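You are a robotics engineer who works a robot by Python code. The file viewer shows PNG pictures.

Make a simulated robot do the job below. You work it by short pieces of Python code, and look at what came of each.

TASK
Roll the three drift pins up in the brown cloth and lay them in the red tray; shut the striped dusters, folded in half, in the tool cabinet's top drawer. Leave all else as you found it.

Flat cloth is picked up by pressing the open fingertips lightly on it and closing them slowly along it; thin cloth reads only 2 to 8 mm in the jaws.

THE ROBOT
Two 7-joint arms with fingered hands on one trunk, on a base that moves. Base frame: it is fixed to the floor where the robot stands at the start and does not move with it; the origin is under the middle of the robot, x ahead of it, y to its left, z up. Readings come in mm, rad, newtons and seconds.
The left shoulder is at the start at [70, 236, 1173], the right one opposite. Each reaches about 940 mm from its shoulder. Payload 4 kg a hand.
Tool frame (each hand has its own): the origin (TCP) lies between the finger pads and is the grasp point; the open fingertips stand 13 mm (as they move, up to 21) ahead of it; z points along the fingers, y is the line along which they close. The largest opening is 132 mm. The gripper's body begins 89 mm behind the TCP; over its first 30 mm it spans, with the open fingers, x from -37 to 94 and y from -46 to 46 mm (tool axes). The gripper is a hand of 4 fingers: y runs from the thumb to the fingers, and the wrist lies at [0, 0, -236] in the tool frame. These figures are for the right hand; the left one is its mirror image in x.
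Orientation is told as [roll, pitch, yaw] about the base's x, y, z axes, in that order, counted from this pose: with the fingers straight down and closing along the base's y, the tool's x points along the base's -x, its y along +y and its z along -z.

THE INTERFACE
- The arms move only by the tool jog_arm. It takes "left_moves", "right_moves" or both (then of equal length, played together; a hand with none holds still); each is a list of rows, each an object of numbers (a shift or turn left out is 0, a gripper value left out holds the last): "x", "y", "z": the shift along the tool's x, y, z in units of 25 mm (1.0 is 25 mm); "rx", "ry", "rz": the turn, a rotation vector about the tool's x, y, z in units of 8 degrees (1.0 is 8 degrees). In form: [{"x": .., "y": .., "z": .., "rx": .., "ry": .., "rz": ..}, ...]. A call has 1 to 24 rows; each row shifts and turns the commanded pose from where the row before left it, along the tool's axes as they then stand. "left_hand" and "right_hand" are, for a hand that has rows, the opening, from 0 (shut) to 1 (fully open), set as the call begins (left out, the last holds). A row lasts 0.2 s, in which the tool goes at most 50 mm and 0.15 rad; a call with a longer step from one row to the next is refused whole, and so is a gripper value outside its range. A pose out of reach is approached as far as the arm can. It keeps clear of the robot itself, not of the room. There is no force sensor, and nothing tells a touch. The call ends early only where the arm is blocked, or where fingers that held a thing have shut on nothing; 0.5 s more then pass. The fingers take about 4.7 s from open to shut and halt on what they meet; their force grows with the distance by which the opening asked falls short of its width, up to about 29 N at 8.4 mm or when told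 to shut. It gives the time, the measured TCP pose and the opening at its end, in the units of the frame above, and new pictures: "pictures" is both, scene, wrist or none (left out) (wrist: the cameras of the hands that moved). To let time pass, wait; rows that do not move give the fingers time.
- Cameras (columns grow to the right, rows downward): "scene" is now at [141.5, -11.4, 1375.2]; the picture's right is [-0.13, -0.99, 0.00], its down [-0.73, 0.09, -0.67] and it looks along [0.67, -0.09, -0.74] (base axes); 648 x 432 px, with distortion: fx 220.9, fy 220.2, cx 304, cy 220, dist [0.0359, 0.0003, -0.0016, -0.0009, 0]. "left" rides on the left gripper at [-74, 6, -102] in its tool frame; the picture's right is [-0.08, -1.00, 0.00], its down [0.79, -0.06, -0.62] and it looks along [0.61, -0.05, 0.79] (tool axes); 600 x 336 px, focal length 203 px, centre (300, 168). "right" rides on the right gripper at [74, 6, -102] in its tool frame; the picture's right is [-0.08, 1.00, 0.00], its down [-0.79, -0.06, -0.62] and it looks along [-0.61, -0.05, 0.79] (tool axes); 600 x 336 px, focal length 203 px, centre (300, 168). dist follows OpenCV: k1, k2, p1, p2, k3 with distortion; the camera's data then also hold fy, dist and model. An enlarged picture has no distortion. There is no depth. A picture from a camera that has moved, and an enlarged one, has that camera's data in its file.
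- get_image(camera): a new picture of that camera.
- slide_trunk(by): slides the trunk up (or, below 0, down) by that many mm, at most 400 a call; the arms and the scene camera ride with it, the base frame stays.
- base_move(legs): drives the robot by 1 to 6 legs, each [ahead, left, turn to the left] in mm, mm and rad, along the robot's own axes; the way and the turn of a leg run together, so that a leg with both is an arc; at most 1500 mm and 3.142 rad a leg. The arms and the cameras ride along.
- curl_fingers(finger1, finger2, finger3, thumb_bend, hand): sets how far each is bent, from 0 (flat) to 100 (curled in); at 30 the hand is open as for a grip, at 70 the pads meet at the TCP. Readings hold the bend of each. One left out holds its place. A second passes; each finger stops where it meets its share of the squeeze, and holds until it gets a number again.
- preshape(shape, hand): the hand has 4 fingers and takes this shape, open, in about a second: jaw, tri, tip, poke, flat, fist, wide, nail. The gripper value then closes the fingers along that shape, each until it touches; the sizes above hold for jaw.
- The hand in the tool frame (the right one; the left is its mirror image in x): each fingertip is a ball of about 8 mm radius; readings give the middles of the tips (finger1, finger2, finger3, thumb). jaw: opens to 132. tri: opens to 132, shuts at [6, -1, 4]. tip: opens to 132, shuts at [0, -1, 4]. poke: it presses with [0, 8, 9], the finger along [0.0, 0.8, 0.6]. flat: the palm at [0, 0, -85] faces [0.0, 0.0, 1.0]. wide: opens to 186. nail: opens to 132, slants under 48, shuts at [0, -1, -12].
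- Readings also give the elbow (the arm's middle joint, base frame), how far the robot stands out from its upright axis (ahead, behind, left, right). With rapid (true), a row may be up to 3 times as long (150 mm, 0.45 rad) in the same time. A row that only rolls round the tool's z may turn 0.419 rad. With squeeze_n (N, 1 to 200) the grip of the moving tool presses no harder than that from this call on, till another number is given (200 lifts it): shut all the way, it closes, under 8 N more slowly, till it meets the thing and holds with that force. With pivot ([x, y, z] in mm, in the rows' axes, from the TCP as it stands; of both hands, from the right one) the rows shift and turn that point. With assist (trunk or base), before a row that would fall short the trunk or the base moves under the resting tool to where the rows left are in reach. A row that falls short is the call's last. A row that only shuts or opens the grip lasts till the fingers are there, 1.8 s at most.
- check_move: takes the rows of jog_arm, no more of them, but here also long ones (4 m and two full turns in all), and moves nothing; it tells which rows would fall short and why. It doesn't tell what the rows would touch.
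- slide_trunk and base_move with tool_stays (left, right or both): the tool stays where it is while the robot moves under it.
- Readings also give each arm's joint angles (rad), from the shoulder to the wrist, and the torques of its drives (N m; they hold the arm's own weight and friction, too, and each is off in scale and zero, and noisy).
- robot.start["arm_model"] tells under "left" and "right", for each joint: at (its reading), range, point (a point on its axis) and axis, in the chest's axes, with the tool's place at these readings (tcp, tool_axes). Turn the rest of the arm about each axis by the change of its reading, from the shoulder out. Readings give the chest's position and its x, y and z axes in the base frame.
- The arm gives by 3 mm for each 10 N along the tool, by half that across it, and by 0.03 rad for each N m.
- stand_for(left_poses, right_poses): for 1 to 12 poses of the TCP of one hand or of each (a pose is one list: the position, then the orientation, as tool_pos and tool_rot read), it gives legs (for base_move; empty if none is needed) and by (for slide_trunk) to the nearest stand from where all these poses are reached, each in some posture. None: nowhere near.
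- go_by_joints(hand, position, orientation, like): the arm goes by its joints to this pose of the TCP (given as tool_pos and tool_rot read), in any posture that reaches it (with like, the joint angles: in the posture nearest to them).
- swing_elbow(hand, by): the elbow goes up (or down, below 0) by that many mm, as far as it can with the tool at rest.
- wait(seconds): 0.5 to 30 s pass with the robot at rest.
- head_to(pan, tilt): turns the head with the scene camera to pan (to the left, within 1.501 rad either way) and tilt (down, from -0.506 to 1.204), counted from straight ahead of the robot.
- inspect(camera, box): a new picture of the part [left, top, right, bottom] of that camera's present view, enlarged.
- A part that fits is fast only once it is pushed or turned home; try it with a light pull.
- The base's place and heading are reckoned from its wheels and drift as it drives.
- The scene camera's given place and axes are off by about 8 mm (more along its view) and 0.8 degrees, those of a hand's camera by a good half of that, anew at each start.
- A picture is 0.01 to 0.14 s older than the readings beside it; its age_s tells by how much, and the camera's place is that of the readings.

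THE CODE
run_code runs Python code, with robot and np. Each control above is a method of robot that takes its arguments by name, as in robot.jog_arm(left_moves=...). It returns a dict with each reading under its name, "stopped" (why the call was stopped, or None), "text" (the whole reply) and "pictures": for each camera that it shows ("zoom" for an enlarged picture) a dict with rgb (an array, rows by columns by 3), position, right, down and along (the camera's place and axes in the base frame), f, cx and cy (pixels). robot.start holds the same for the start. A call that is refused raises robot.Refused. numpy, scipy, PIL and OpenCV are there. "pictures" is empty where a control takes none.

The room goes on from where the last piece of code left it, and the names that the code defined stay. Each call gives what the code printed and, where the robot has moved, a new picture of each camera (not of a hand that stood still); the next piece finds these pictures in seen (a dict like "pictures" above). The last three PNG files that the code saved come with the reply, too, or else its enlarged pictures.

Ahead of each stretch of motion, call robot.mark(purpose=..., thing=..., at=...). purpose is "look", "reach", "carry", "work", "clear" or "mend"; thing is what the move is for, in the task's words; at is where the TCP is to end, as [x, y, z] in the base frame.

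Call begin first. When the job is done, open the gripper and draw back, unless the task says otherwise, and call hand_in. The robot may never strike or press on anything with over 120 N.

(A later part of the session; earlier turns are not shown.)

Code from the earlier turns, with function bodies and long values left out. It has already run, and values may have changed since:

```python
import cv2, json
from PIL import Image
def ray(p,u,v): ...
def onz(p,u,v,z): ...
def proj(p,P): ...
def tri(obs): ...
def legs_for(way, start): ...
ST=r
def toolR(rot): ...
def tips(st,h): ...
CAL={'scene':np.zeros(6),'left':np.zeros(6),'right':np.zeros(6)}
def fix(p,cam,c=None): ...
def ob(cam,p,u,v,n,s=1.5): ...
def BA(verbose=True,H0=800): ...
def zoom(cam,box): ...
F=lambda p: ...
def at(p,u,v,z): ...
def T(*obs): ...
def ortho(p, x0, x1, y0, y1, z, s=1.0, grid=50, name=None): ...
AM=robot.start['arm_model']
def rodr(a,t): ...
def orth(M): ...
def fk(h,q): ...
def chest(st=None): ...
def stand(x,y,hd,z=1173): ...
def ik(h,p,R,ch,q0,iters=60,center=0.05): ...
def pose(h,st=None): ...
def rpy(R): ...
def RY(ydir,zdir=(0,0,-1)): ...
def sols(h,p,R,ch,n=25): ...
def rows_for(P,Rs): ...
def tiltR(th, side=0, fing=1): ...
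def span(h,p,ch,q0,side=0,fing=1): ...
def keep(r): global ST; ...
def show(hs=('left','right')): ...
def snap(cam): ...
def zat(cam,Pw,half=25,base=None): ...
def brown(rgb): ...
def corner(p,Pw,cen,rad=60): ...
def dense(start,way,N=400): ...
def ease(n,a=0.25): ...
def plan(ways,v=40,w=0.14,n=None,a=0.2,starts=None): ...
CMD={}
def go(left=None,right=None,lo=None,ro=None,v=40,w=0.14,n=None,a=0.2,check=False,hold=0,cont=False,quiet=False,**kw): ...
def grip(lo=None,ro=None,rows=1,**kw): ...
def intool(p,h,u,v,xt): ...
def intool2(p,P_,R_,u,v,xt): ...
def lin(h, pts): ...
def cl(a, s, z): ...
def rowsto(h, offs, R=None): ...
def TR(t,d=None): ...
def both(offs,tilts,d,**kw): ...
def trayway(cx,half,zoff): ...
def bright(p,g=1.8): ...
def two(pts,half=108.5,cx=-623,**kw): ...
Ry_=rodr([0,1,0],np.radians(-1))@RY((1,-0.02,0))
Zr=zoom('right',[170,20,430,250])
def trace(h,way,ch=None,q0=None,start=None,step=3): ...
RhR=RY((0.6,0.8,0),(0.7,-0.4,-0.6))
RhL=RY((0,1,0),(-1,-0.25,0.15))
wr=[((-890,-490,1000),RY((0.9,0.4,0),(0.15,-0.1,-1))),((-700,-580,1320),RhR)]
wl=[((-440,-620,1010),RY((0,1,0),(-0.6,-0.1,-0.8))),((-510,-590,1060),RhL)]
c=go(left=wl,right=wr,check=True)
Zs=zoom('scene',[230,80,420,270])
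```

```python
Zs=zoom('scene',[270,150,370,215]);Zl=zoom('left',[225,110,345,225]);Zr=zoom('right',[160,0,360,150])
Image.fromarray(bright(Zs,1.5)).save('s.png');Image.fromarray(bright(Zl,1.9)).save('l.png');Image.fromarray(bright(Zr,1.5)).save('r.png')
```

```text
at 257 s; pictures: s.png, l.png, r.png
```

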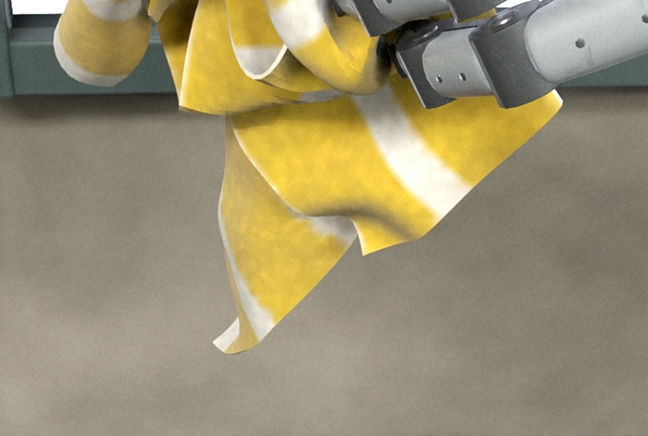

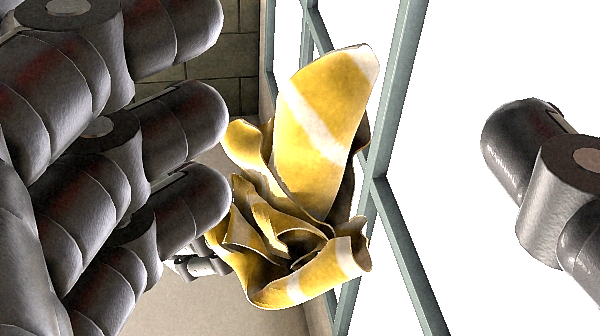

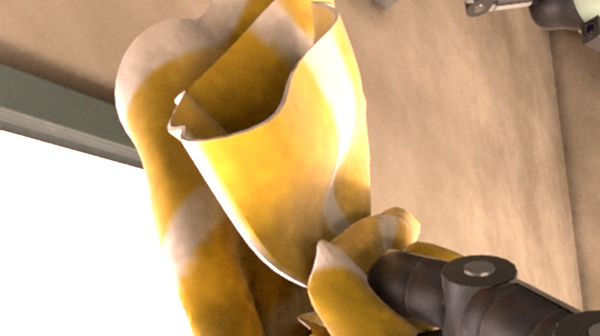

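```python
def epi(pa,pts,others,d0=300,d1=700,g=None,name='e.png'):
    ims=[bright(p,(g or {}).get(p['cam'],{'scene':1.5,'left':1.9,'right':1.3}[p['cam']])) for p in [pa]+others]
    cols=[(255,0,0),(0,255,255),(255,0,255),(0,255,0),(0,0,255)]
    for (u,v),c in zip(pts,cols):
        cv2.circle(ims[0],(int(u),int(v)),4,c,1);o,d=ray(F(pa),u,v)
        for k,p in enumerate(others):
            for t in np.arange(d0,d1,4):
                X=o+d*t
                if (X-F(p)['position'])@F(p)['along']>20:
                    q=proj(F(p),X)
                    if np.abs(q).max()<5000: cv2.circle(ims[k+1],(int(q[0]),int(q[1])),1,c,-1)
    hh=max(i.shape[0] for i in ims);Image.fromarray(np.hstack([np.pad(i,((0,hh-i.shape[0]),(0,0),(0,0))) for i in ims])).save(name)
Zr=zoom('right',[130,0,400,170])
epi(Zs,[(213,343),(363,253),(560,100),(262,335)],[Zl,Zr])
```

```text
at 257 s; pictures: e.png
```

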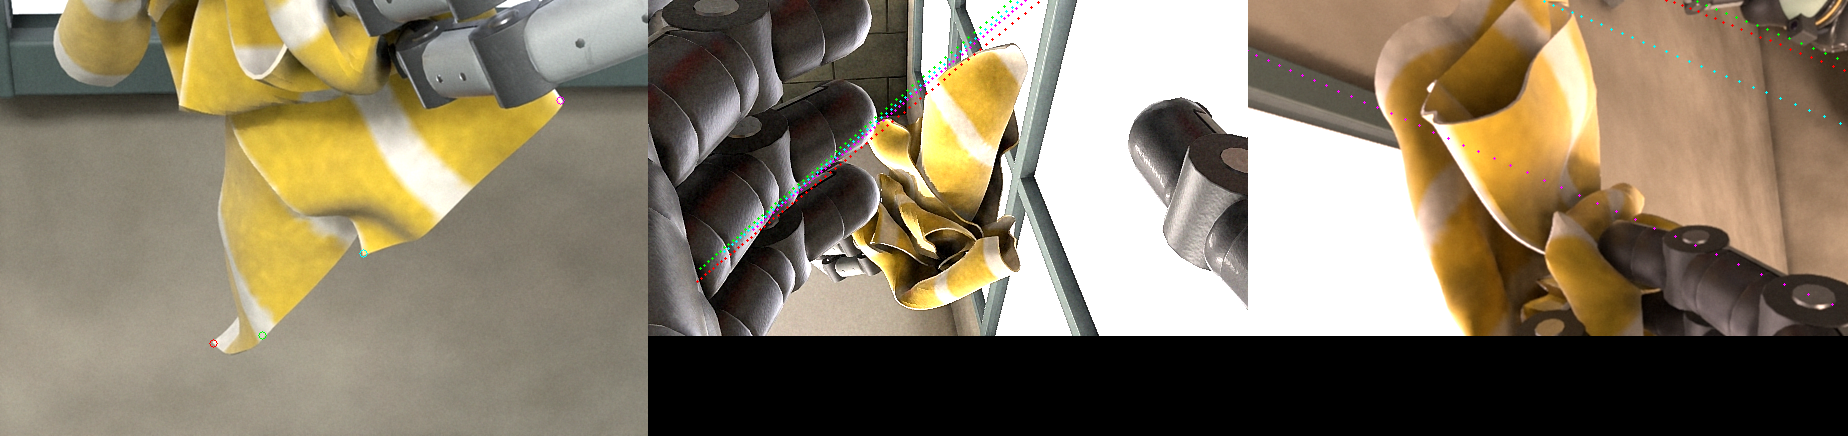

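```python
for a,b in [((213,343),(368,44)),((213,343),(345,48)),((262,335),(283,88)),((228,353),(330,52)),((363,253),(232,122)),((220,205),(345,165))]:
    print(a,b,T((Zs,*a),(Zl,*b)))
print(T((Zs,560,100),(Zr,178,115)),T((Zs,363,253),(Zr,299,4)))
print(pose('right')[0],F(Zl)['position'],F(Zs)['position'])
Zl2=zoom('left',[262,112,332,182]);Image.fromarray(bright(Zl2,1.5)).save('l.png')
```

```text
(213, 343) (368, 44) (array([-658.451, -637.738, 1139.685]), array([4.3, 4.3]))
(213, 343) (345, 48) (array([-659.815, -628.917, 1145.156]), array([1.6, 1.6]))
(262, 335) (283, 88) (array([-674.235, -600.315, 1177.763]), array([3.5, 3.5]))
(228, 353) (330, 52) (array([-664.049, -621.564, 1148.691]), array([3.1, 3.1]))
(363, 253) (232, 122) (array([-703.942, -576.409, 1229.883]), array([0.6, 0.6]))
(220, 205) (345, 165) (array([-656.302, -631.244, 1214.38 ]), array([9.7, 9.7]))
(array([-758.991, -587.054, 1273.04 ]), array([1.3, 1.3])) (array([-707.109, -592.14 , 1216.027]), array([0.2, 0.2]))
[-701.1 -579.3 1320.8] [-427.107 -559.83   977.912] [-644.946 -242.933 1513.195]
at 257 s; pictures: l.png
```

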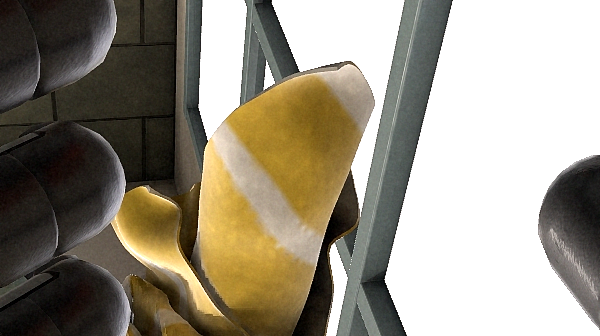

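```python
print(T((Zs,213,343),(Zl2,348,63)),T((Zs,262,335),(Zl2,215,135)))
zz=np.array([-0.15,-0.93,0.3]);RgL=RY((-1,0.1,0),zz);zz=RgL[:,2]
G=np.array([-662,-629,1164.])-5*zz
wl=[((-570,-560,1100),RY((-0.6,0.8,0),(-0.7,-0.7,0.2))),(G-65*zz,RgL)]
trace('left',wl+[(G,RgL)]);c=go(left=wl+[(G,RgL)],check=True)
```

```text
(array([-658.731, -636.361, 1140.44 ]), array([3.8, 3.8])) (array([-674.207, -600.426, 1177.723]), array([3.6, 3.6]))
left worst 0.0 margin 0.13 q [ 0.07  0.16 -1.03  2.17  0.91 -0.11 -1.9 ] elbow [-381. -216.  954.]
12 rows: every row is in reach
left fingertips at the last pose, as now bent (base frame): [[-698.0, -631.0, 1142.0], [-697.0, -624.0, 1164.0], [-698.0, -617.0, 1186.0], [-626.0, -634.0, 1165.0]]
at 257 s; pictures: scene
```

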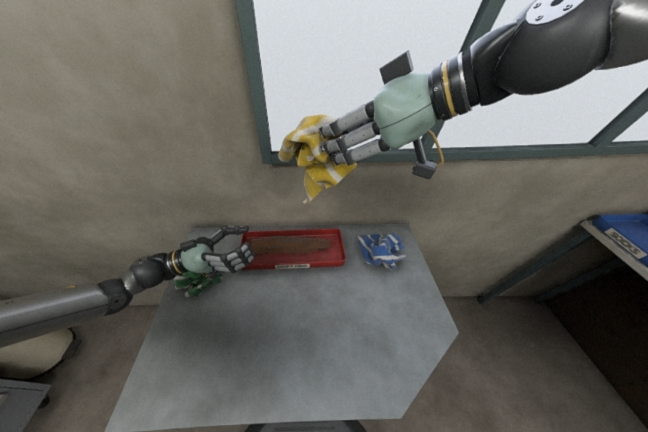

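```python
robot.mark(purpose="reach",thing="yellow striped duster, lowest corner",at=G.tolist())
go(left=wl,lo=50)
Zl=zoom('left',[210,60,400,240]);Zs=zoom('scene',[260,160,360,235])
epi(Zs,[],[Zl]);print(proj(F(Zl),[-658.7,-636,1140.4]),proj(F(Zl),[-674,-600,1178]),proj(F(Zl),G+5*zz))
```

```text
left 10 rows -> [-652.9 -563.6 1142.8] err [-1.5 -0.4  0. ] 0.005 open 49.8 q [ 0.33  0.32 -1.54  2.24  1.44 -0.08 -1.9 ]
[315.131  41.783] [261.451 158.552] [300.674  96.086]
at 260 s; pictures: scene, left, e.png
```

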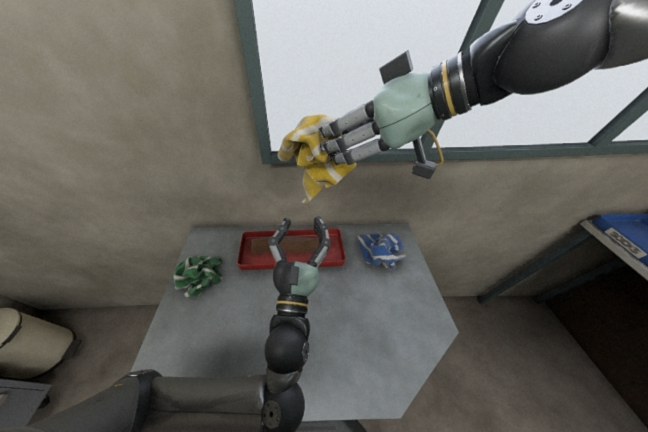

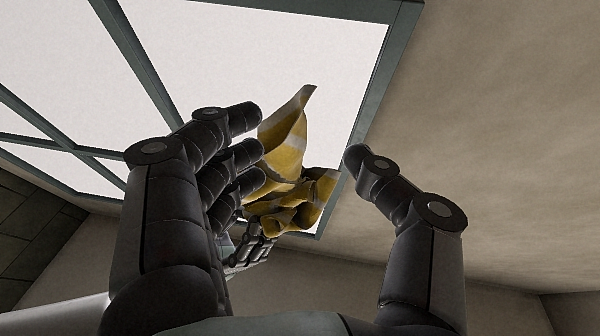

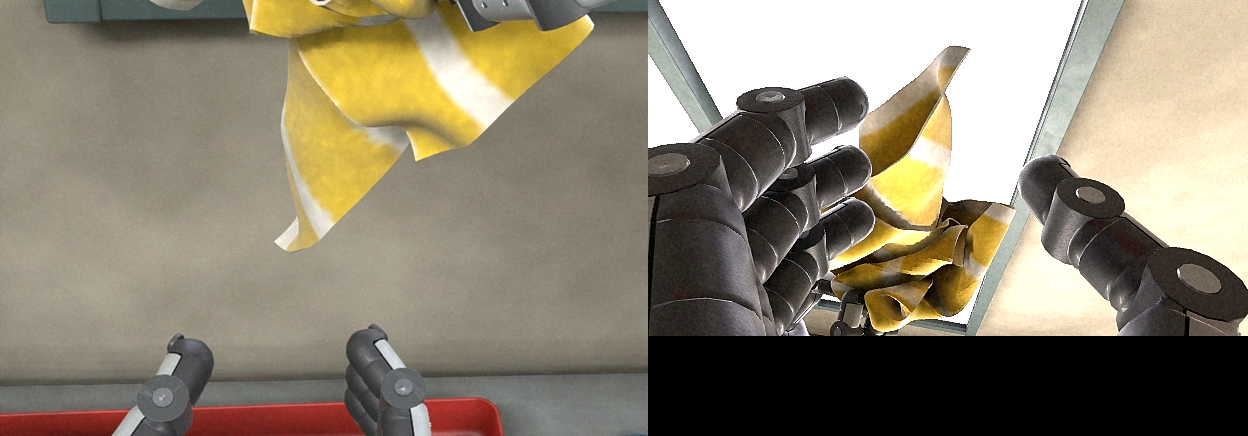

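```python
go(left=[(G+[0,-2,-1],RgL)],lo=40,v=20,a=0.3)
Zl0=zoom('left',[210,60,400,240])
grip(lo=0,rows=9);print(ST['left_fingertips'])
Zl=zoom('left',[210,60,400,240]);Zs=zoom('scene',[260,160,360,235])
Image.fromarray(np.hstack([bright(Zl0,1.9),bright(Zl,1.9)])).save('l.png');Image.fromarray(bright(Zs,1.4)).save('s.png')
```

```text
left 4 rows -> [-660.5 -626.  1161.7] err [0.7 0.3 0.2] 0.004 open 39.9 q [ 0.29  0.26 -1.26  2.16  1.19 -0.19 -1.83]
open 0.0 0.0 t 265.8
[[-22.8, -10.4, -2.2], [0.6, 14.2, 7.1], [22.9, -8.9, 0.3], [-0.5, -2.3, 2.4]]
at 266 s; pictures: scene, left, l.png, s.png
```

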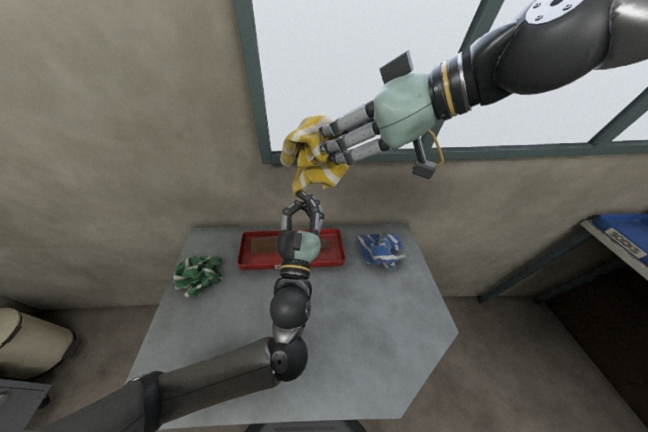

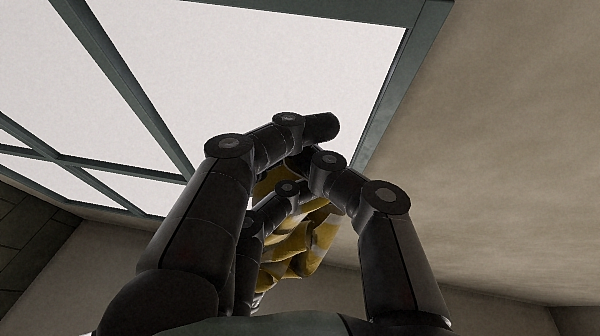

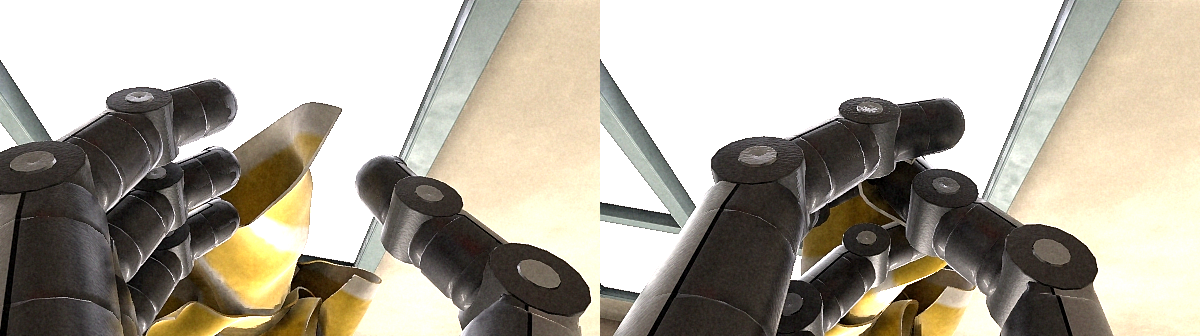

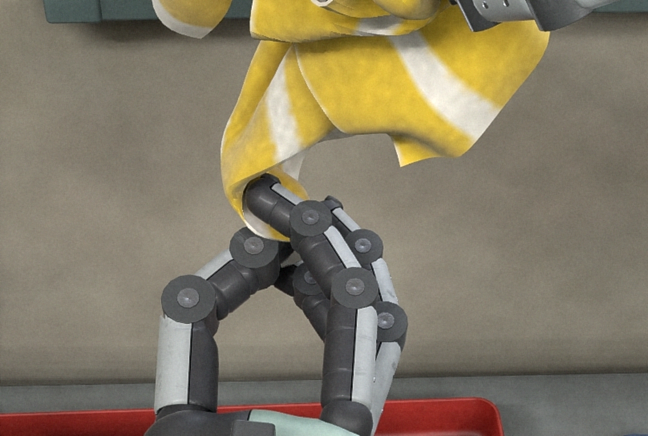

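```python
RhL2=RY((-0.25,1,0),(-0.75,-0.3,-0.55))
wl=[((-625,-590,1220),RY((-0.7,0.7,0),(-0.6,-0.75,-0.1))),((-612,-545,1295),RhL2)]
wr=[((-752,-545,1265),RhR)]
trace('left',wl)
robot.mark(purpose="work",thing="yellow striped duster, hang it from a corner",at=[-612,-545,1295])
go(left=wl,right=wr,v=30)
print(ST['left_fingertips'])
Zs=zoom('scene',[240,110,400,230])
```

```text
left worst 37.6 margin 0.0 q [ 1.7   1.05 -1.03  2.35 -1.01  0.24  0.36] elbow [-127. -377. 1341.]
!! ['left hand out of reach, approached as far as the arm can: row 4 (row 4: joint 4 at its end (1 is at the shoulder); short by 7.0 mm and 0.052 rad)']
left 12 rows -> [-636.6 -605.8 1193.8] err [ -24.6  -60.8 -101.2] 0.99 open 0.0 q [ 0.41  0.59 -1.18  2.52  0.93 -0.71 -1.62]
right 12 rows -> [-716.3 -569.2 1303.3] err [ 35.7 -24.2  38.3] 0.001 open 0.0 q [ 2.15  1.08 -1.54  2.29 -0.84  0.29  0.56]
[[-22.8, -10.4, -2.2], [-0.2, 14.2, 6.7], [22.7, -12.4, -0.6], [-0.4, -0.1, 2.8]]
at 268 s; pictures: scene, right, left, 431_zoom.png
```

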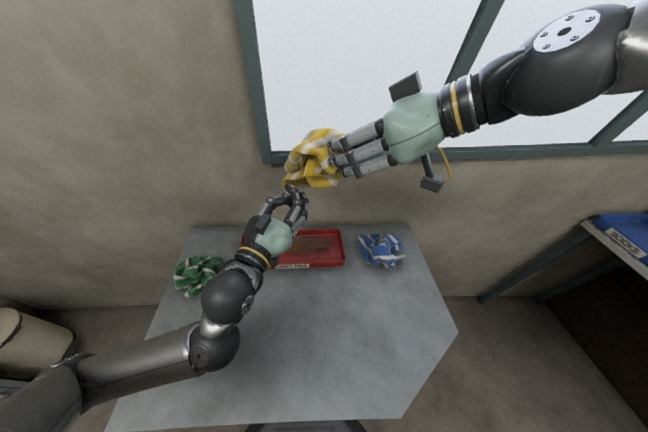

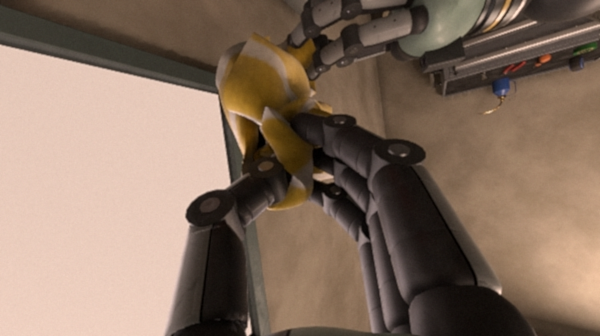

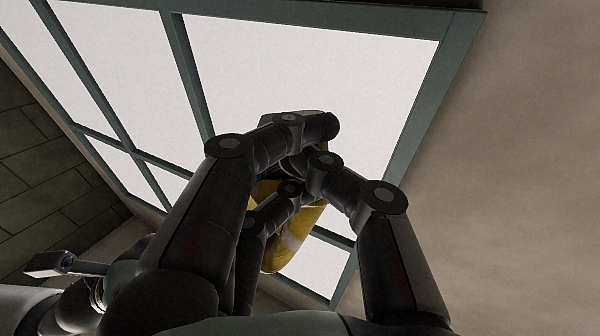

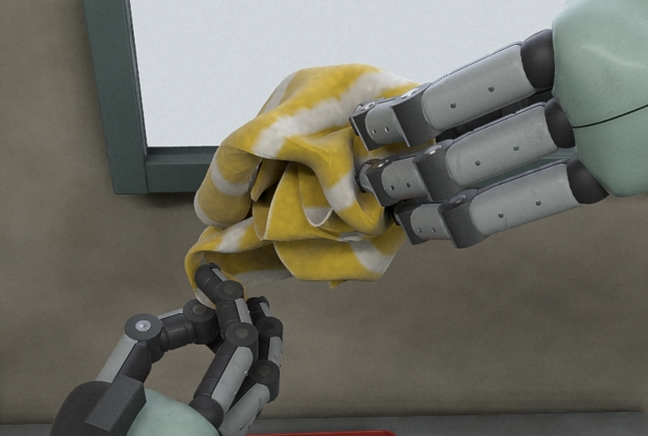

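```python
def ok(left=None,right=None,v=40,w=0.14,n=None,a=0.2,cont=False,**_):
    ways={h:x for h,x in (('left',left),('right',right)) if x is not None}
    pl=plan(ways,v,w,n,a,starts={h:CMD[h] for h in ways if h in CMD} if cont else None);rr={}
    for h in pl:
        N=len(pl[h][0])-1;k=int(np.ceil(N/24));idx=sorted(set(list(range(0,N+1,k))+[N]));rr[h+'_moves']=rows_for(pl[h][0][idx],pl[h][1][idx])
    c=robot.check_move(**rr);good='every row is in reach' in c['text']
    if not good: print('CHECK:',[l for l in c['text'].split('\n') if 'fingertips' not in l])
    return good
def sgo(**kw):
    if not ok(**kw): raise RuntimeError('not in reach; nothing moved')
    return go(**kw)
RhL2=RY((-0.1,1,0),(-0.82,-0.15,-0.55))
wl=[((-640,-635,1215),RY((-0.6,0.8,0),(-0.8,-0.6,0.0))),((-632,-615,1255),RY((-0.2,1,0),(-0.95,-0.2,-0.2))),((-622,-580,1290),RhL2)]
wr=[((-735,-590,1290),RhR),((-762,-575,1262),RhR)]
trace('left',wl)
sgo(left=wl,right=wr,v=30)
print(ST['left_fingertips'])
Zs=zoom('scene',[240,110,400,230])
```

```text
left worst 0.0 margin 0.01 q [ 1.64  0.98 -1.09  2.12 -0.97  0.4   0.08] elbow [-143. -399. 1330.]
left 11 rows -> [-622.3 -579.3 1290.3] err [-0.3  0.7  0.3] 0.007 open 0.0 q [ 1.61  0.98 -1.03  2.14 -0.99  0.39  0.08]
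right 11 rows -> [-762.2 -574.6 1262.7] err [-0.2  0.4  0.7] 0.003 open 0.0 q [ 2.1   1.23 -1.61  2.31 -0.81  0.3   0.4 ]
[[-22.8, -10.4, -2.2], [-0.1, 15.6, 8.1], [23.0, -13.9, -2.5], [-0.1, 2.7, 1.9]]
at 271 s; pictures: scene, right, left, 435_zoom.png
```

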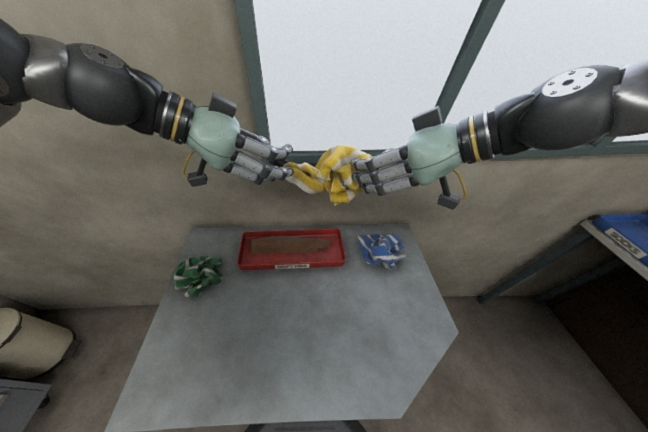

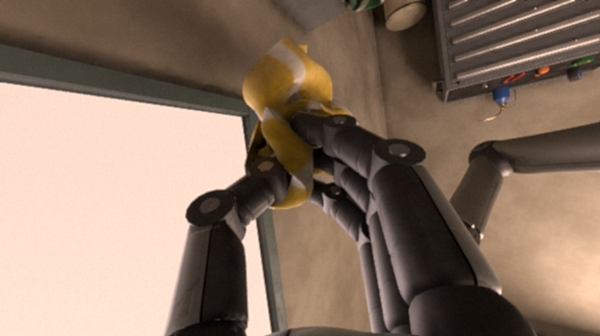

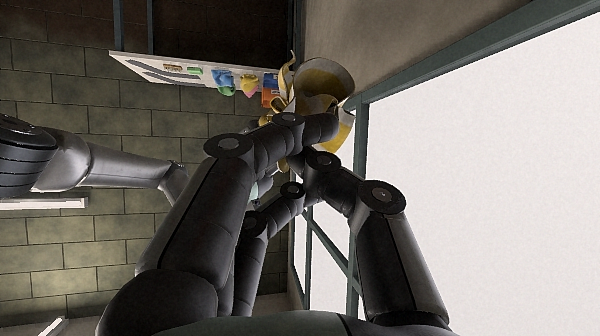

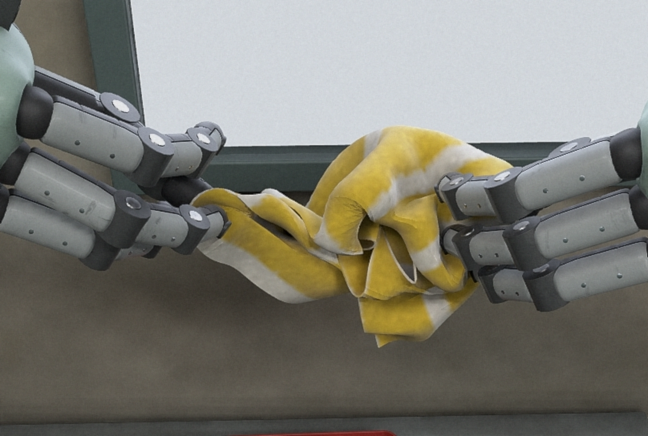

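```python
robot.mark(purpose="clear",thing="yellow striped duster",at=[-860,-560,1130])
go(right=[((-765,-573,1235),RhR)],ro=52,n=9)
RwR=RY((0,1,0),(1,-0.2,-0.15))
sgo(right=[((-810,-555,1235),RhR),((-860,-560,1120),RwR)],v=30,hold=2)
print(ST['left_fingertips'])
Zs=zoom('scene',[230,130,400,290])
```

```text
right 9 rows -> [-765.7 -572.4 1234.3] err [-0.7  0.6 -0.7] 0.003 open 51.4 q [ 2.04  1.26 -1.64  2.34 -0.78  0.25  0.35]
right 10 rows -> [-860.  -560.4 1120.7] err [ 0.  -0.4  0.7] 0.011 open 51.4 q [ 1.57  1.5  -1.95  2.01 -0.07  0.85 -0.45]
[[-22.8, -10.4, -2.2], [-0.1, 15.6, 8.1], [23.0, -13.9, -2.5], [-0.1, 2.7, 1.9]]
at 277 s; pictures: scene, right, 440_zoom.png
```

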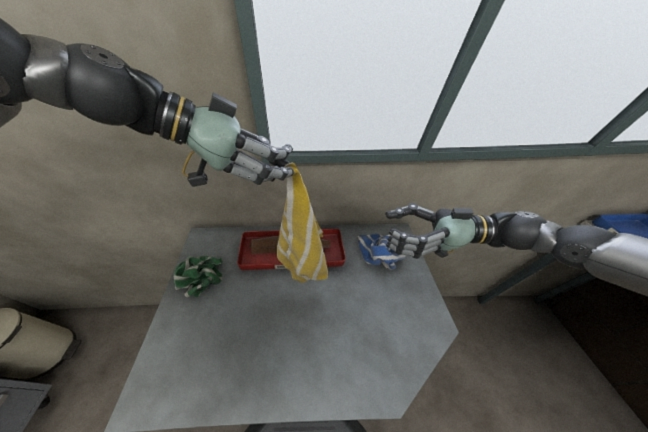

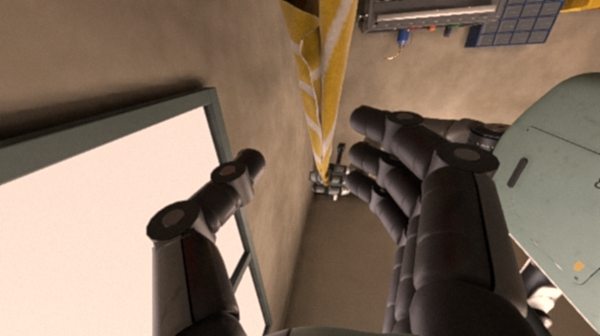

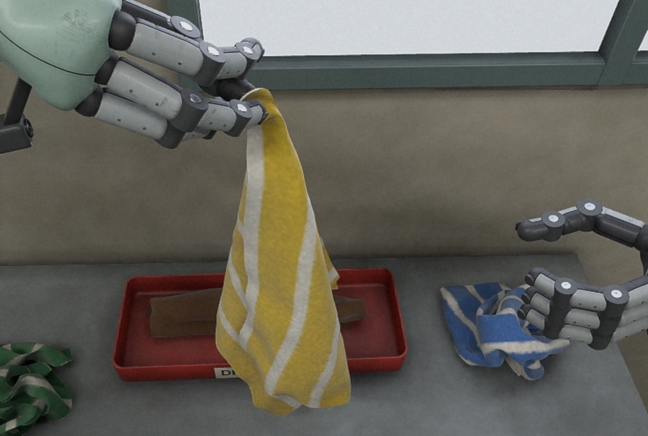

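```python
Zs=zoom('scene',[255,215,360,292]);Zr=zoom('right',[220,0,420,130])
Image.fromarray(bright(Zs,1.5)).save('s.png');Image.fromarray(bright(Zr,1.4)).save('r.png')
for u,v in [(326,278),(324,232),(280,258),(297,281)]:
    o,d=ray(F(seen['scene'] if 'cam' in seen['scene'] else dict(seen['scene'],cam='scene')),u,v);print((u,v),[(o+d*(y-o[1])/d[1]).round(0) for y in (-540,-580,-620)])
```

```text
(326, 278) [array([-724., -540.,  918.]), array([-735., -580.,  838.]), array([-745., -620.,  758.])]
(324, 232) [array([-704., -540., 1136.]), array([-712., -580., 1085.]), array([-719., -620., 1034.])]
(280, 258) [array([-600., -540., 1038.]), array([-594., -580.,  974.]), array([-588., -620.,  910.])]
(297, 281) [array([-639., -540.,  908.]), array([-638., -580.,  826.]), array([-637., -620.,  745.])]
at 280 s; pictures: s.png, r.png
```

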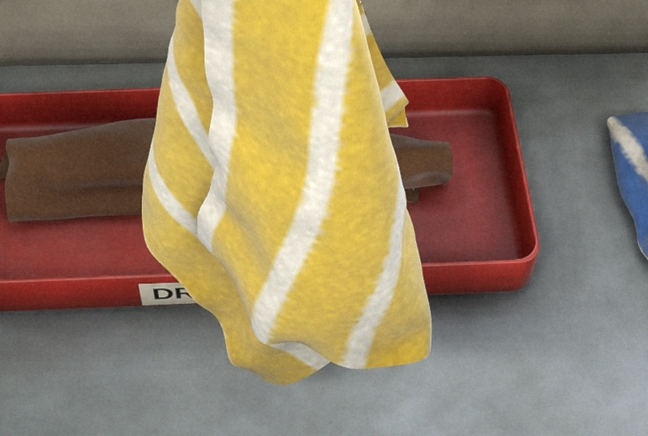

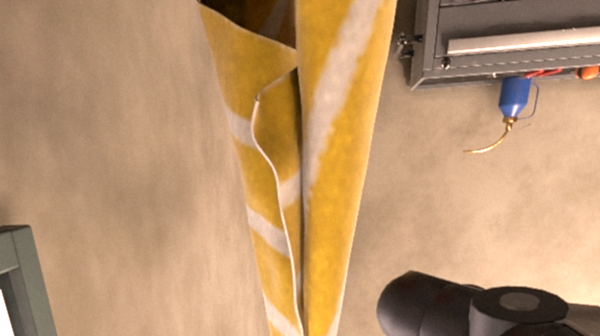

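```python
Zs2=zoom('scene',[300,205,350,245]);Zr=zoom('right',[250,0,370,110])
epi(Zs2,[],[Zr]);
Image.fromarray(bright(Zs2,1.5)).save('s.png')
epi(Zs,[(407,126),(408,101),(388,126),(363,8)],[Zr])
```

```text
at 281 s; pictures: s.png, e.png
```

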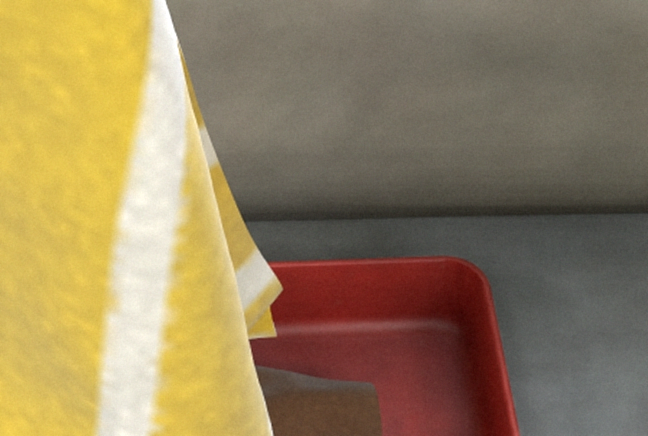

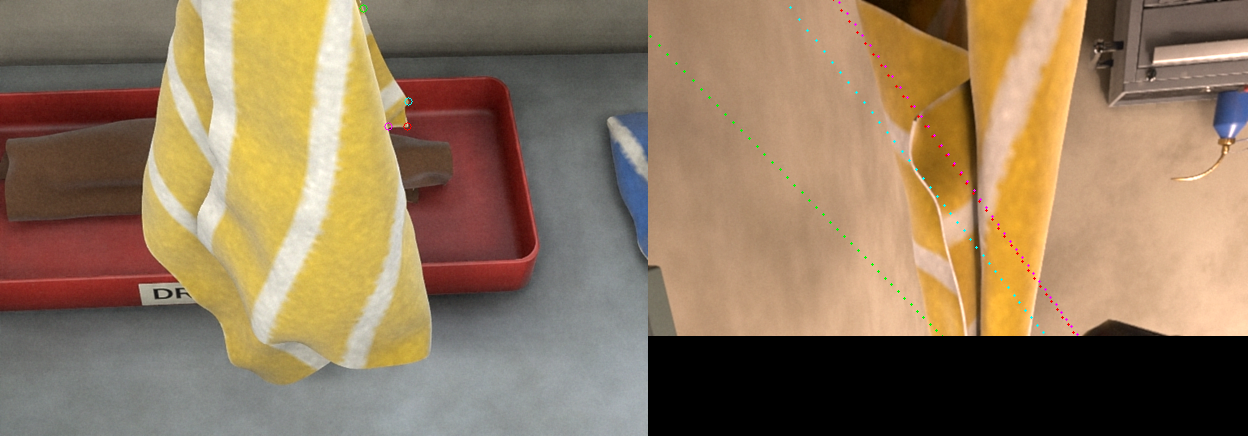

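```python
D_=T((Zs,407,126),(Zr,268,116));print('D',D_,np.linalg.norm(D_[0]-pose('left')[0]))
print(T((Zs,408,101),(Zr,266,160)),T((Zs,388,126),(Zr,285,104)),T((Zs,372,35),(Zr,310,290)))
Fr=F(Zr)
for u,v in [(322,82),(322,30),(330,150),(430,50)]:
    o,d=ray(Fr,u,v);print((u,v),[(o+d*(x-o[0])/d[0]).round(0) for x in (-720,-690,-660)])
```

```text
D (array([-711.069, -594.103, 1045.272]), array([0.3, 0.3])) 260.6692137723813
(array([-710.812, -596.503, 1059.568]), array([0.7, 0.7])) (array([-701.838, -592.048, 1043.368]), array([2.9, 2.9])) (array([-690.577, -587.055, 1112.262]), array([4.3, 4.3]))
(322, 82) [array([-720., -573., 1038.]), array([-690., -578., 1035.]), array([-660., -582., 1032.])]
(322, 30) [array([-720., -573., 1024.]), array([-690., -577., 1019.]), array([-660., -581., 1015.])]
(330, 150) [array([-720., -571., 1057.]), array([-690., -575., 1057.]), array([-660., -579., 1057.])]
(430, 50) [array([-720., -539., 1032.]), array([-690., -539., 1028.]), array([-660., -539., 1025.])]
at 281 s; pictures: none, as the robot has not moved
```

```python
RgR=RY((0,1,0),(1,0.1,-0.12));zz=RgR[:,2]
pre=np.array([-765,-607,1066.])
robot.mark(purpose="reach",thing="yellow striped duster, second corner",at=[-695,-598,1060])
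sgo(right=[((-800,-595,1080),RgR),(pre,RgR)],ro=26,n=6)
Zr=zoom('right',[220,40,400,200]);Zs=zoom('scene',[290,195,380,260])
epi(Zs,[],[Zr]);print(proj(F(Zr),D_[0]),proj(F(Zs),D_[0]),tips(ST,'right').round(0))
```

```text
right 6 rows -> [-763.5 -606.5 1066.3] err [1.5 0.5 0.3] 0.006 open 25.2 q [ 1.47  1.01 -1.99  1.66  0.09  1.02 -0.4 ]
[306.9   141.455] [239.968 282.919] [[-763. -586. 1043.]
 [-761. -585. 1066.]
 [-758. -585. 1089.]
 [-758. -628. 1066.]]
at 282 s; pictures: scene, right, e.png
```

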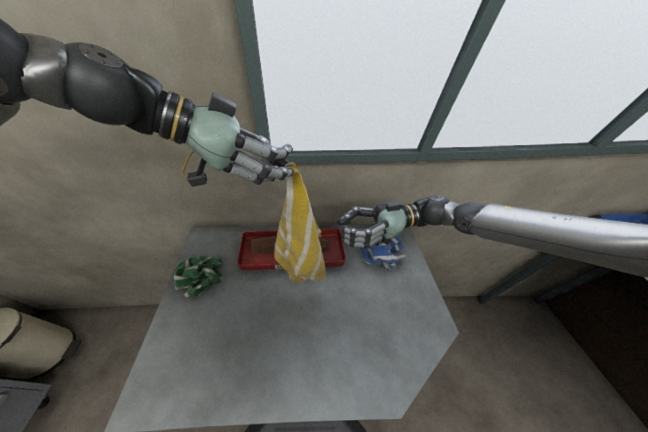

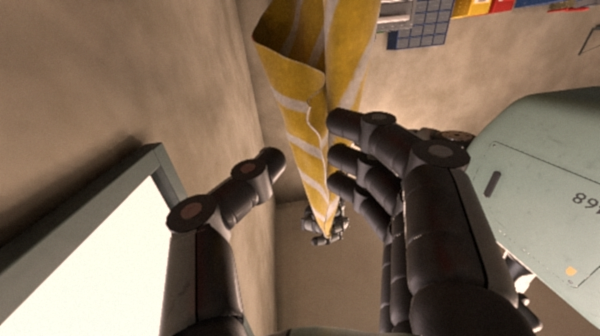

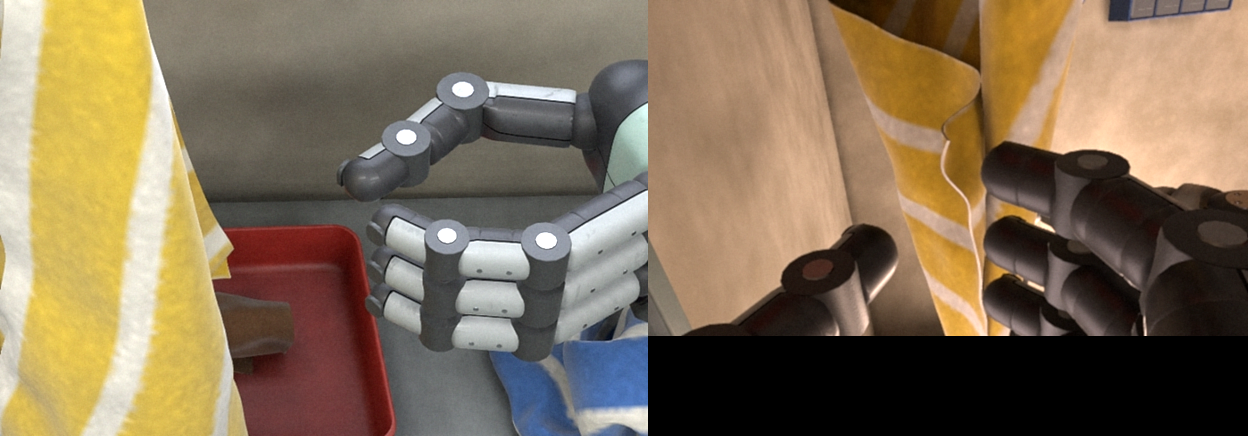

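```python
show()
print(ST.keys())
```

```text
left [-622.3 -579.4 1290.2] z [-0.82 -0.15 -0.54] y [-0.16  0.99 -0.04] open 0.0 q [ 1.61  0.98 -1.03  2.14 -0.99  0.39  0.09]
right [-763.5 -606.5 1066.3] z [ 0.99  0.1  -0.12] y [-0.1   0.99  0.01] open 25.2 q [ 1.47  1.01 -1.99  1.66  0.09  1.02 -0.4 ]
t 282.4 base [-642.2, -101.8, -1.608] chest [-641.5, -102.9, 1298.8]
dict_keys(['stopped', 'text', 'time_s', 'left_tool_pos', 'left_tool_rot', 'left_opening', 'left_shape', 'left_bend', 'left_fingertips', 'left_joint angles', 'left_joint torques', 'left_elbow', 'right_tool_pos', 'right_tool_rot', 'right_opening', 'right_shape', 'right_bend', 'right_fingertips', 'right_joint angles', 'right_joint torques', 'right_elbow', "right joints allow a turn about the tool's z of", 'trunk travel left (down, up)', 'robot x, y, heading', 'stands out', 'chest position', 'chest axes', 'head pan, tilt', 'pictures'])
at 282 s; pictures: none, as the robot has not moved
```

```python
s=snap('scene');r=snap('right');l=snap('left')
zs=zoom('scene',[200,60,440,300])
Image.fromarray(bright(s,1.4)).resize((1296,864)).save('a.png')
Image.fromarray(bright(r,1.3)).resize((1200,672)).save('b.png')
Image.fromarray(bright(zs,1.4)).save('c.png')
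print(ST['text'])
```

```text
time_s: 282.4
left_tool_pos: [-622.3, -579.4, 1290.2]
left_tool_rot: [-0.072, 0.993, 0.096]
left_opening: 0.0
left_shape: jaw
left_bend: [78.0, 64.0, 80.0, 70.0]
left_fingertips: [[-22.8, -10.4, -2.2], [-0.1, 15.6, 8.1], [23.0, -13.9, -2.5], [-0.1, 2.7, 1.9]]
left_joint angles: [1.607, 0.981, -1.03, 2.143, -0.991, 0.386, 0.086]
left_joint torques: [20.92, -0.02, 9.45, -0.14, 2.14, -0.08, -0.12]
left_elbow: [-141.8, -401.0, 1323.2]
right_tool_pos: [-763.5, -606.5, 1066.3]
right_tool_rot: [0.091, -1.448, 0.013]
right_opening: 25.2
right_shape: jaw
right_bend: [62.0, 62.0, 62.0, 62.0]
right_fingertips: [[23.3, 20.2, 5.2], [-0.3, 21.2, 4.9], [-23.0, 20.9, 5.0], [-0.2, -22.2, 3.5]]
right_joint angles: [1.466, 1.011, -1.988, 1.662, 0.087, 1.025, -0.398]
right_joint torques: [21.46, 2.16, 7.46, 0.5, 0.85, 0.21, -0.18]
right_elbow: [-1164.8, -357.1, 1265.0]
right joints allow a turn about the tool's z of: [4.189, -2.967]
trunk travel left (down, up): [-778.0, 162.0]
robot x, y, heading: [-642.2, -101.8, -1.608]
stands out: [600.0, 290.0, 590.0, 590.0]
chest position: [-641.5, -102.9, 1298.8]
chest axes: [[-0.0351, -0.9994, -0.0034], [0.9994, -0.0351, 0.0003], [-0.0004, -0.0034, 1.0]]
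head pan, tilt: [0.0, 0.848]
at 282 s; pictures: a.png, b.png, c.png
```

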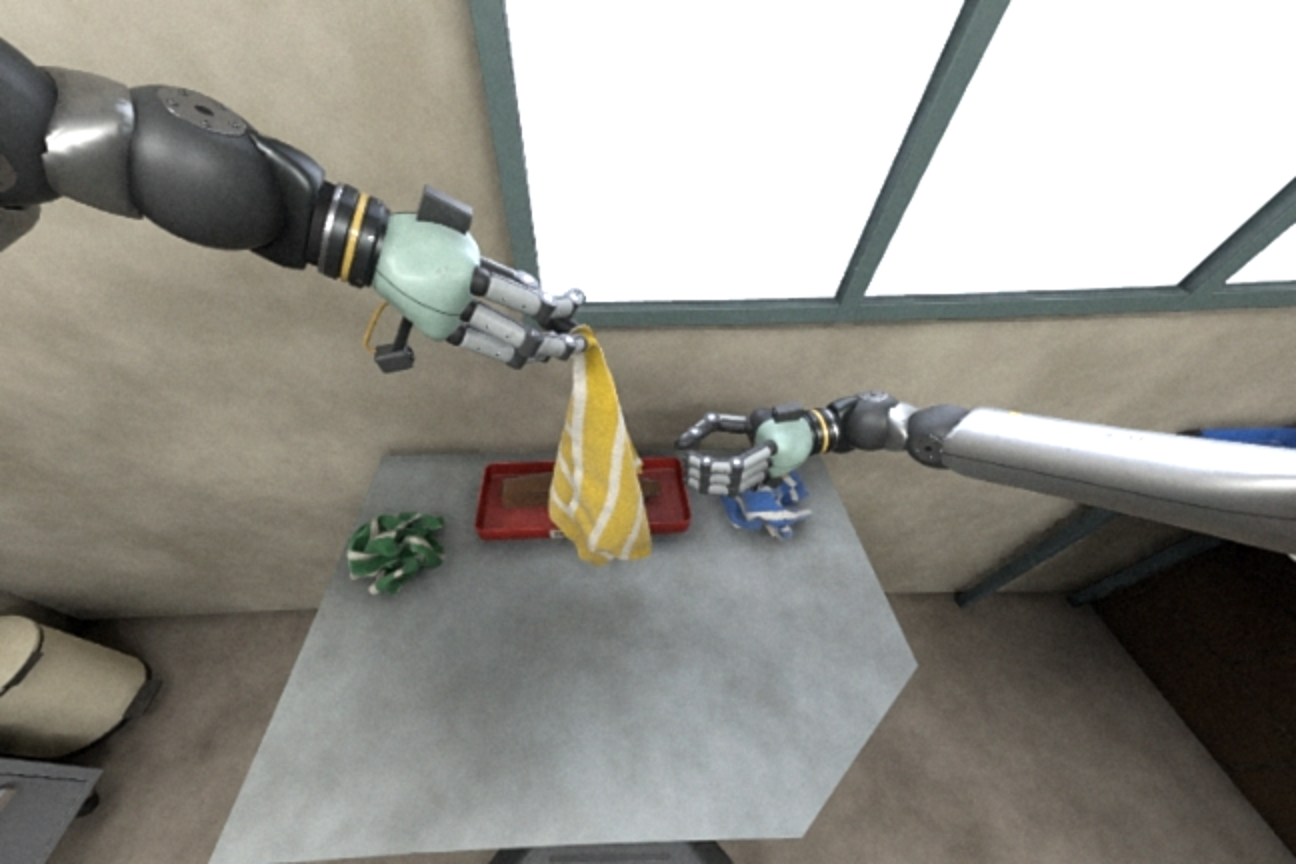

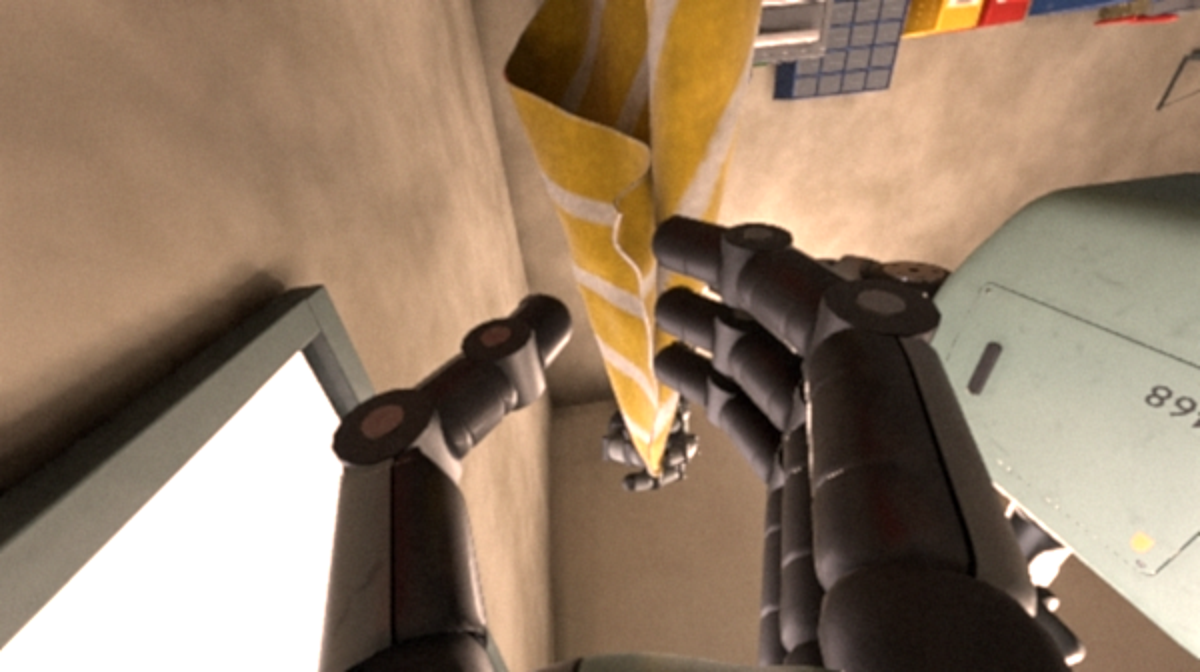

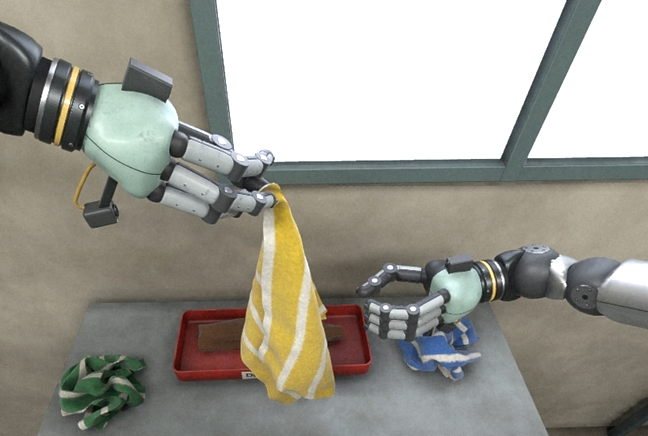

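```python
zr=zoom('right',[230,20,390,180]);zl=zat('left',(-700,-590,1060),half=60);zs=zat('scene',(-700,-590,1060),half=40)
def mk(p,pts,g):
    im=bright(p,g).copy()
    for P,c in pts:
        u,v=proj(F(p),P);cv2.circle(im,(int(u),int(v)),4,c,1)
    return im
pts=[((-711,-594,1045),(255,0,0)),((-690,-587,1112),(0,255,255)),((-690,-578,1035),(255,0,255)),((-690,-587,1059),(0,255,0))]
for n,p,g in (('a',zr,1.3),('b',zl,1.9),('c',zs,1.4)):
    im=mk(p,pts,g);print(im.shape);Image.fromarray(im).resize((im.shape[1]*3//2,im.shape[0]*3//2)).save(n+'.png')
```

```text
(336, 600, 3)
(336, 600, 3)
(436, 648, 3)
at 282 s; pictures: a.png, b.png, c.png
```

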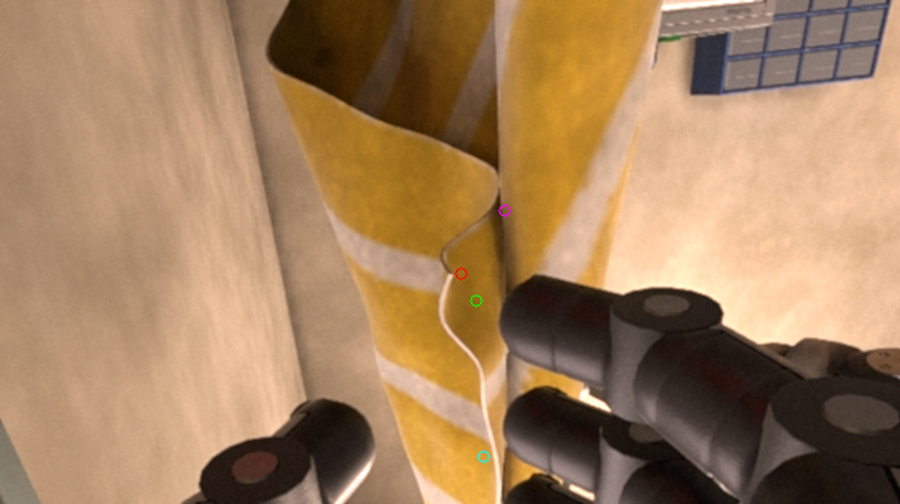

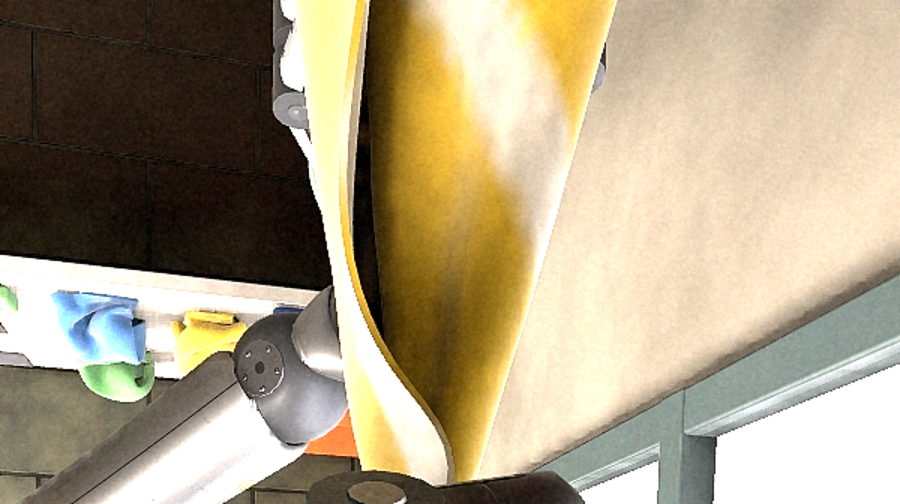

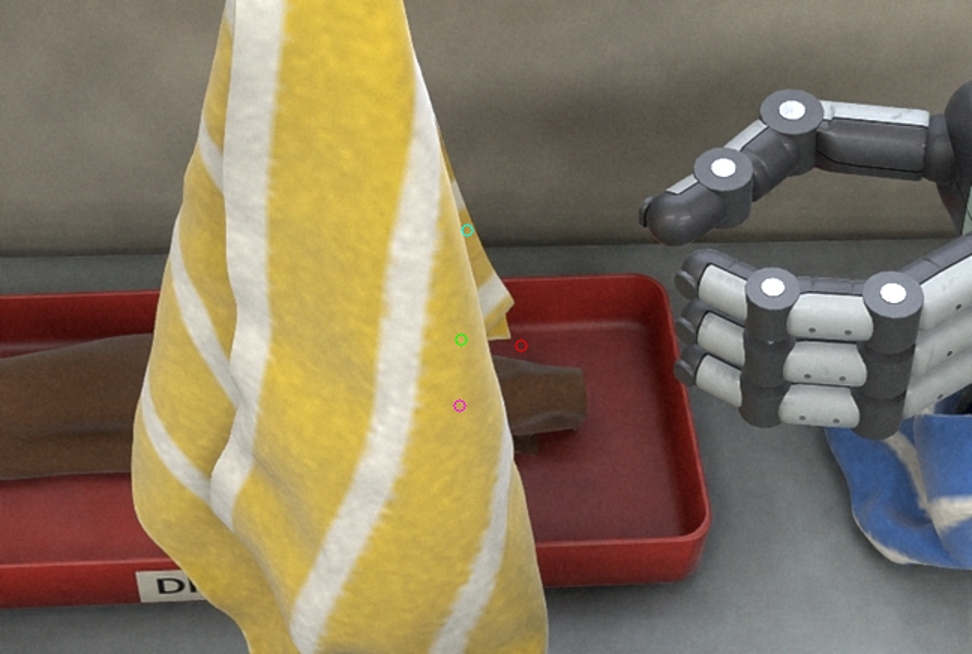

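```python
print(T((zs,508/1.5,338/1.5),(zr,451/1.5,275/1.5)))
print(T((zs,514/1.5,301/1.5),(zr,442/1.5,318/1.5)))
print(tips(ST,'right').round(0))
# where do the tips project in the pictures
for p in (zs,zr):
    print([ (proj(F(p),t)*1.5).round(0) for t in tips(ST,'right')])
print(CAL)
```

```text
(array([-706.701, -596.095, 1046.19 ]), array([0.2, 0.2]))
(array([-708.324, -600.527, 1057.685]), array([1.5, 1.5]))
[[-763. -586. 1043.]
 [-761. -585. 1066.]
 [-758. -585. 1089.]
 [-758. -628. 1066.]]
[array([684., 363.]), array([687., 321.]), array([687., 276.]), array([656., 219.])]
[array([547., 327.]), array([548., 433.]), array([542., 515.]), array([337., 452.])]
{'scene': array([ -0.429, -12.742,  -6.781,   0.006,   0.008,   0.011]), 'left': array([-2.13 ,  0.133,  5.54 , -0.004, -0.013, -0.001]), 'right': array([-4.784, -1.431, -1.937,  0.001, -0.005,  0.008])}
at 282 s; pictures: none, as the robot has not moved
```

```python
robot.mark(purpose='reach',thing='yellow striped duster, second corner',at=[-690,-600,1061])
sgo(right=[((-720,-604,1062),RgR),((-690,-600,1061),RgR)],v=18)
zr=zoom('right',[200,40,420,240]);zs=zat('scene',(-700,-590,1060),half=40)
Image.fromarray(bright(zr,1.3)).resize((1200,672)).save('a.png');Image.fromarray(bright(zs,1.4)).resize((972,654)).save('b.png')
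```

```text
right 5 rows -> [-691.2 -600.1 1060.4] err [-1.2 -0.1 -0.6] 0.006 open 25.2 q [ 1.44  0.9  -1.98  1.72  0.14  0.85 -0.37]
at 285 s; pictures: scene, right, a.png, b.png
```

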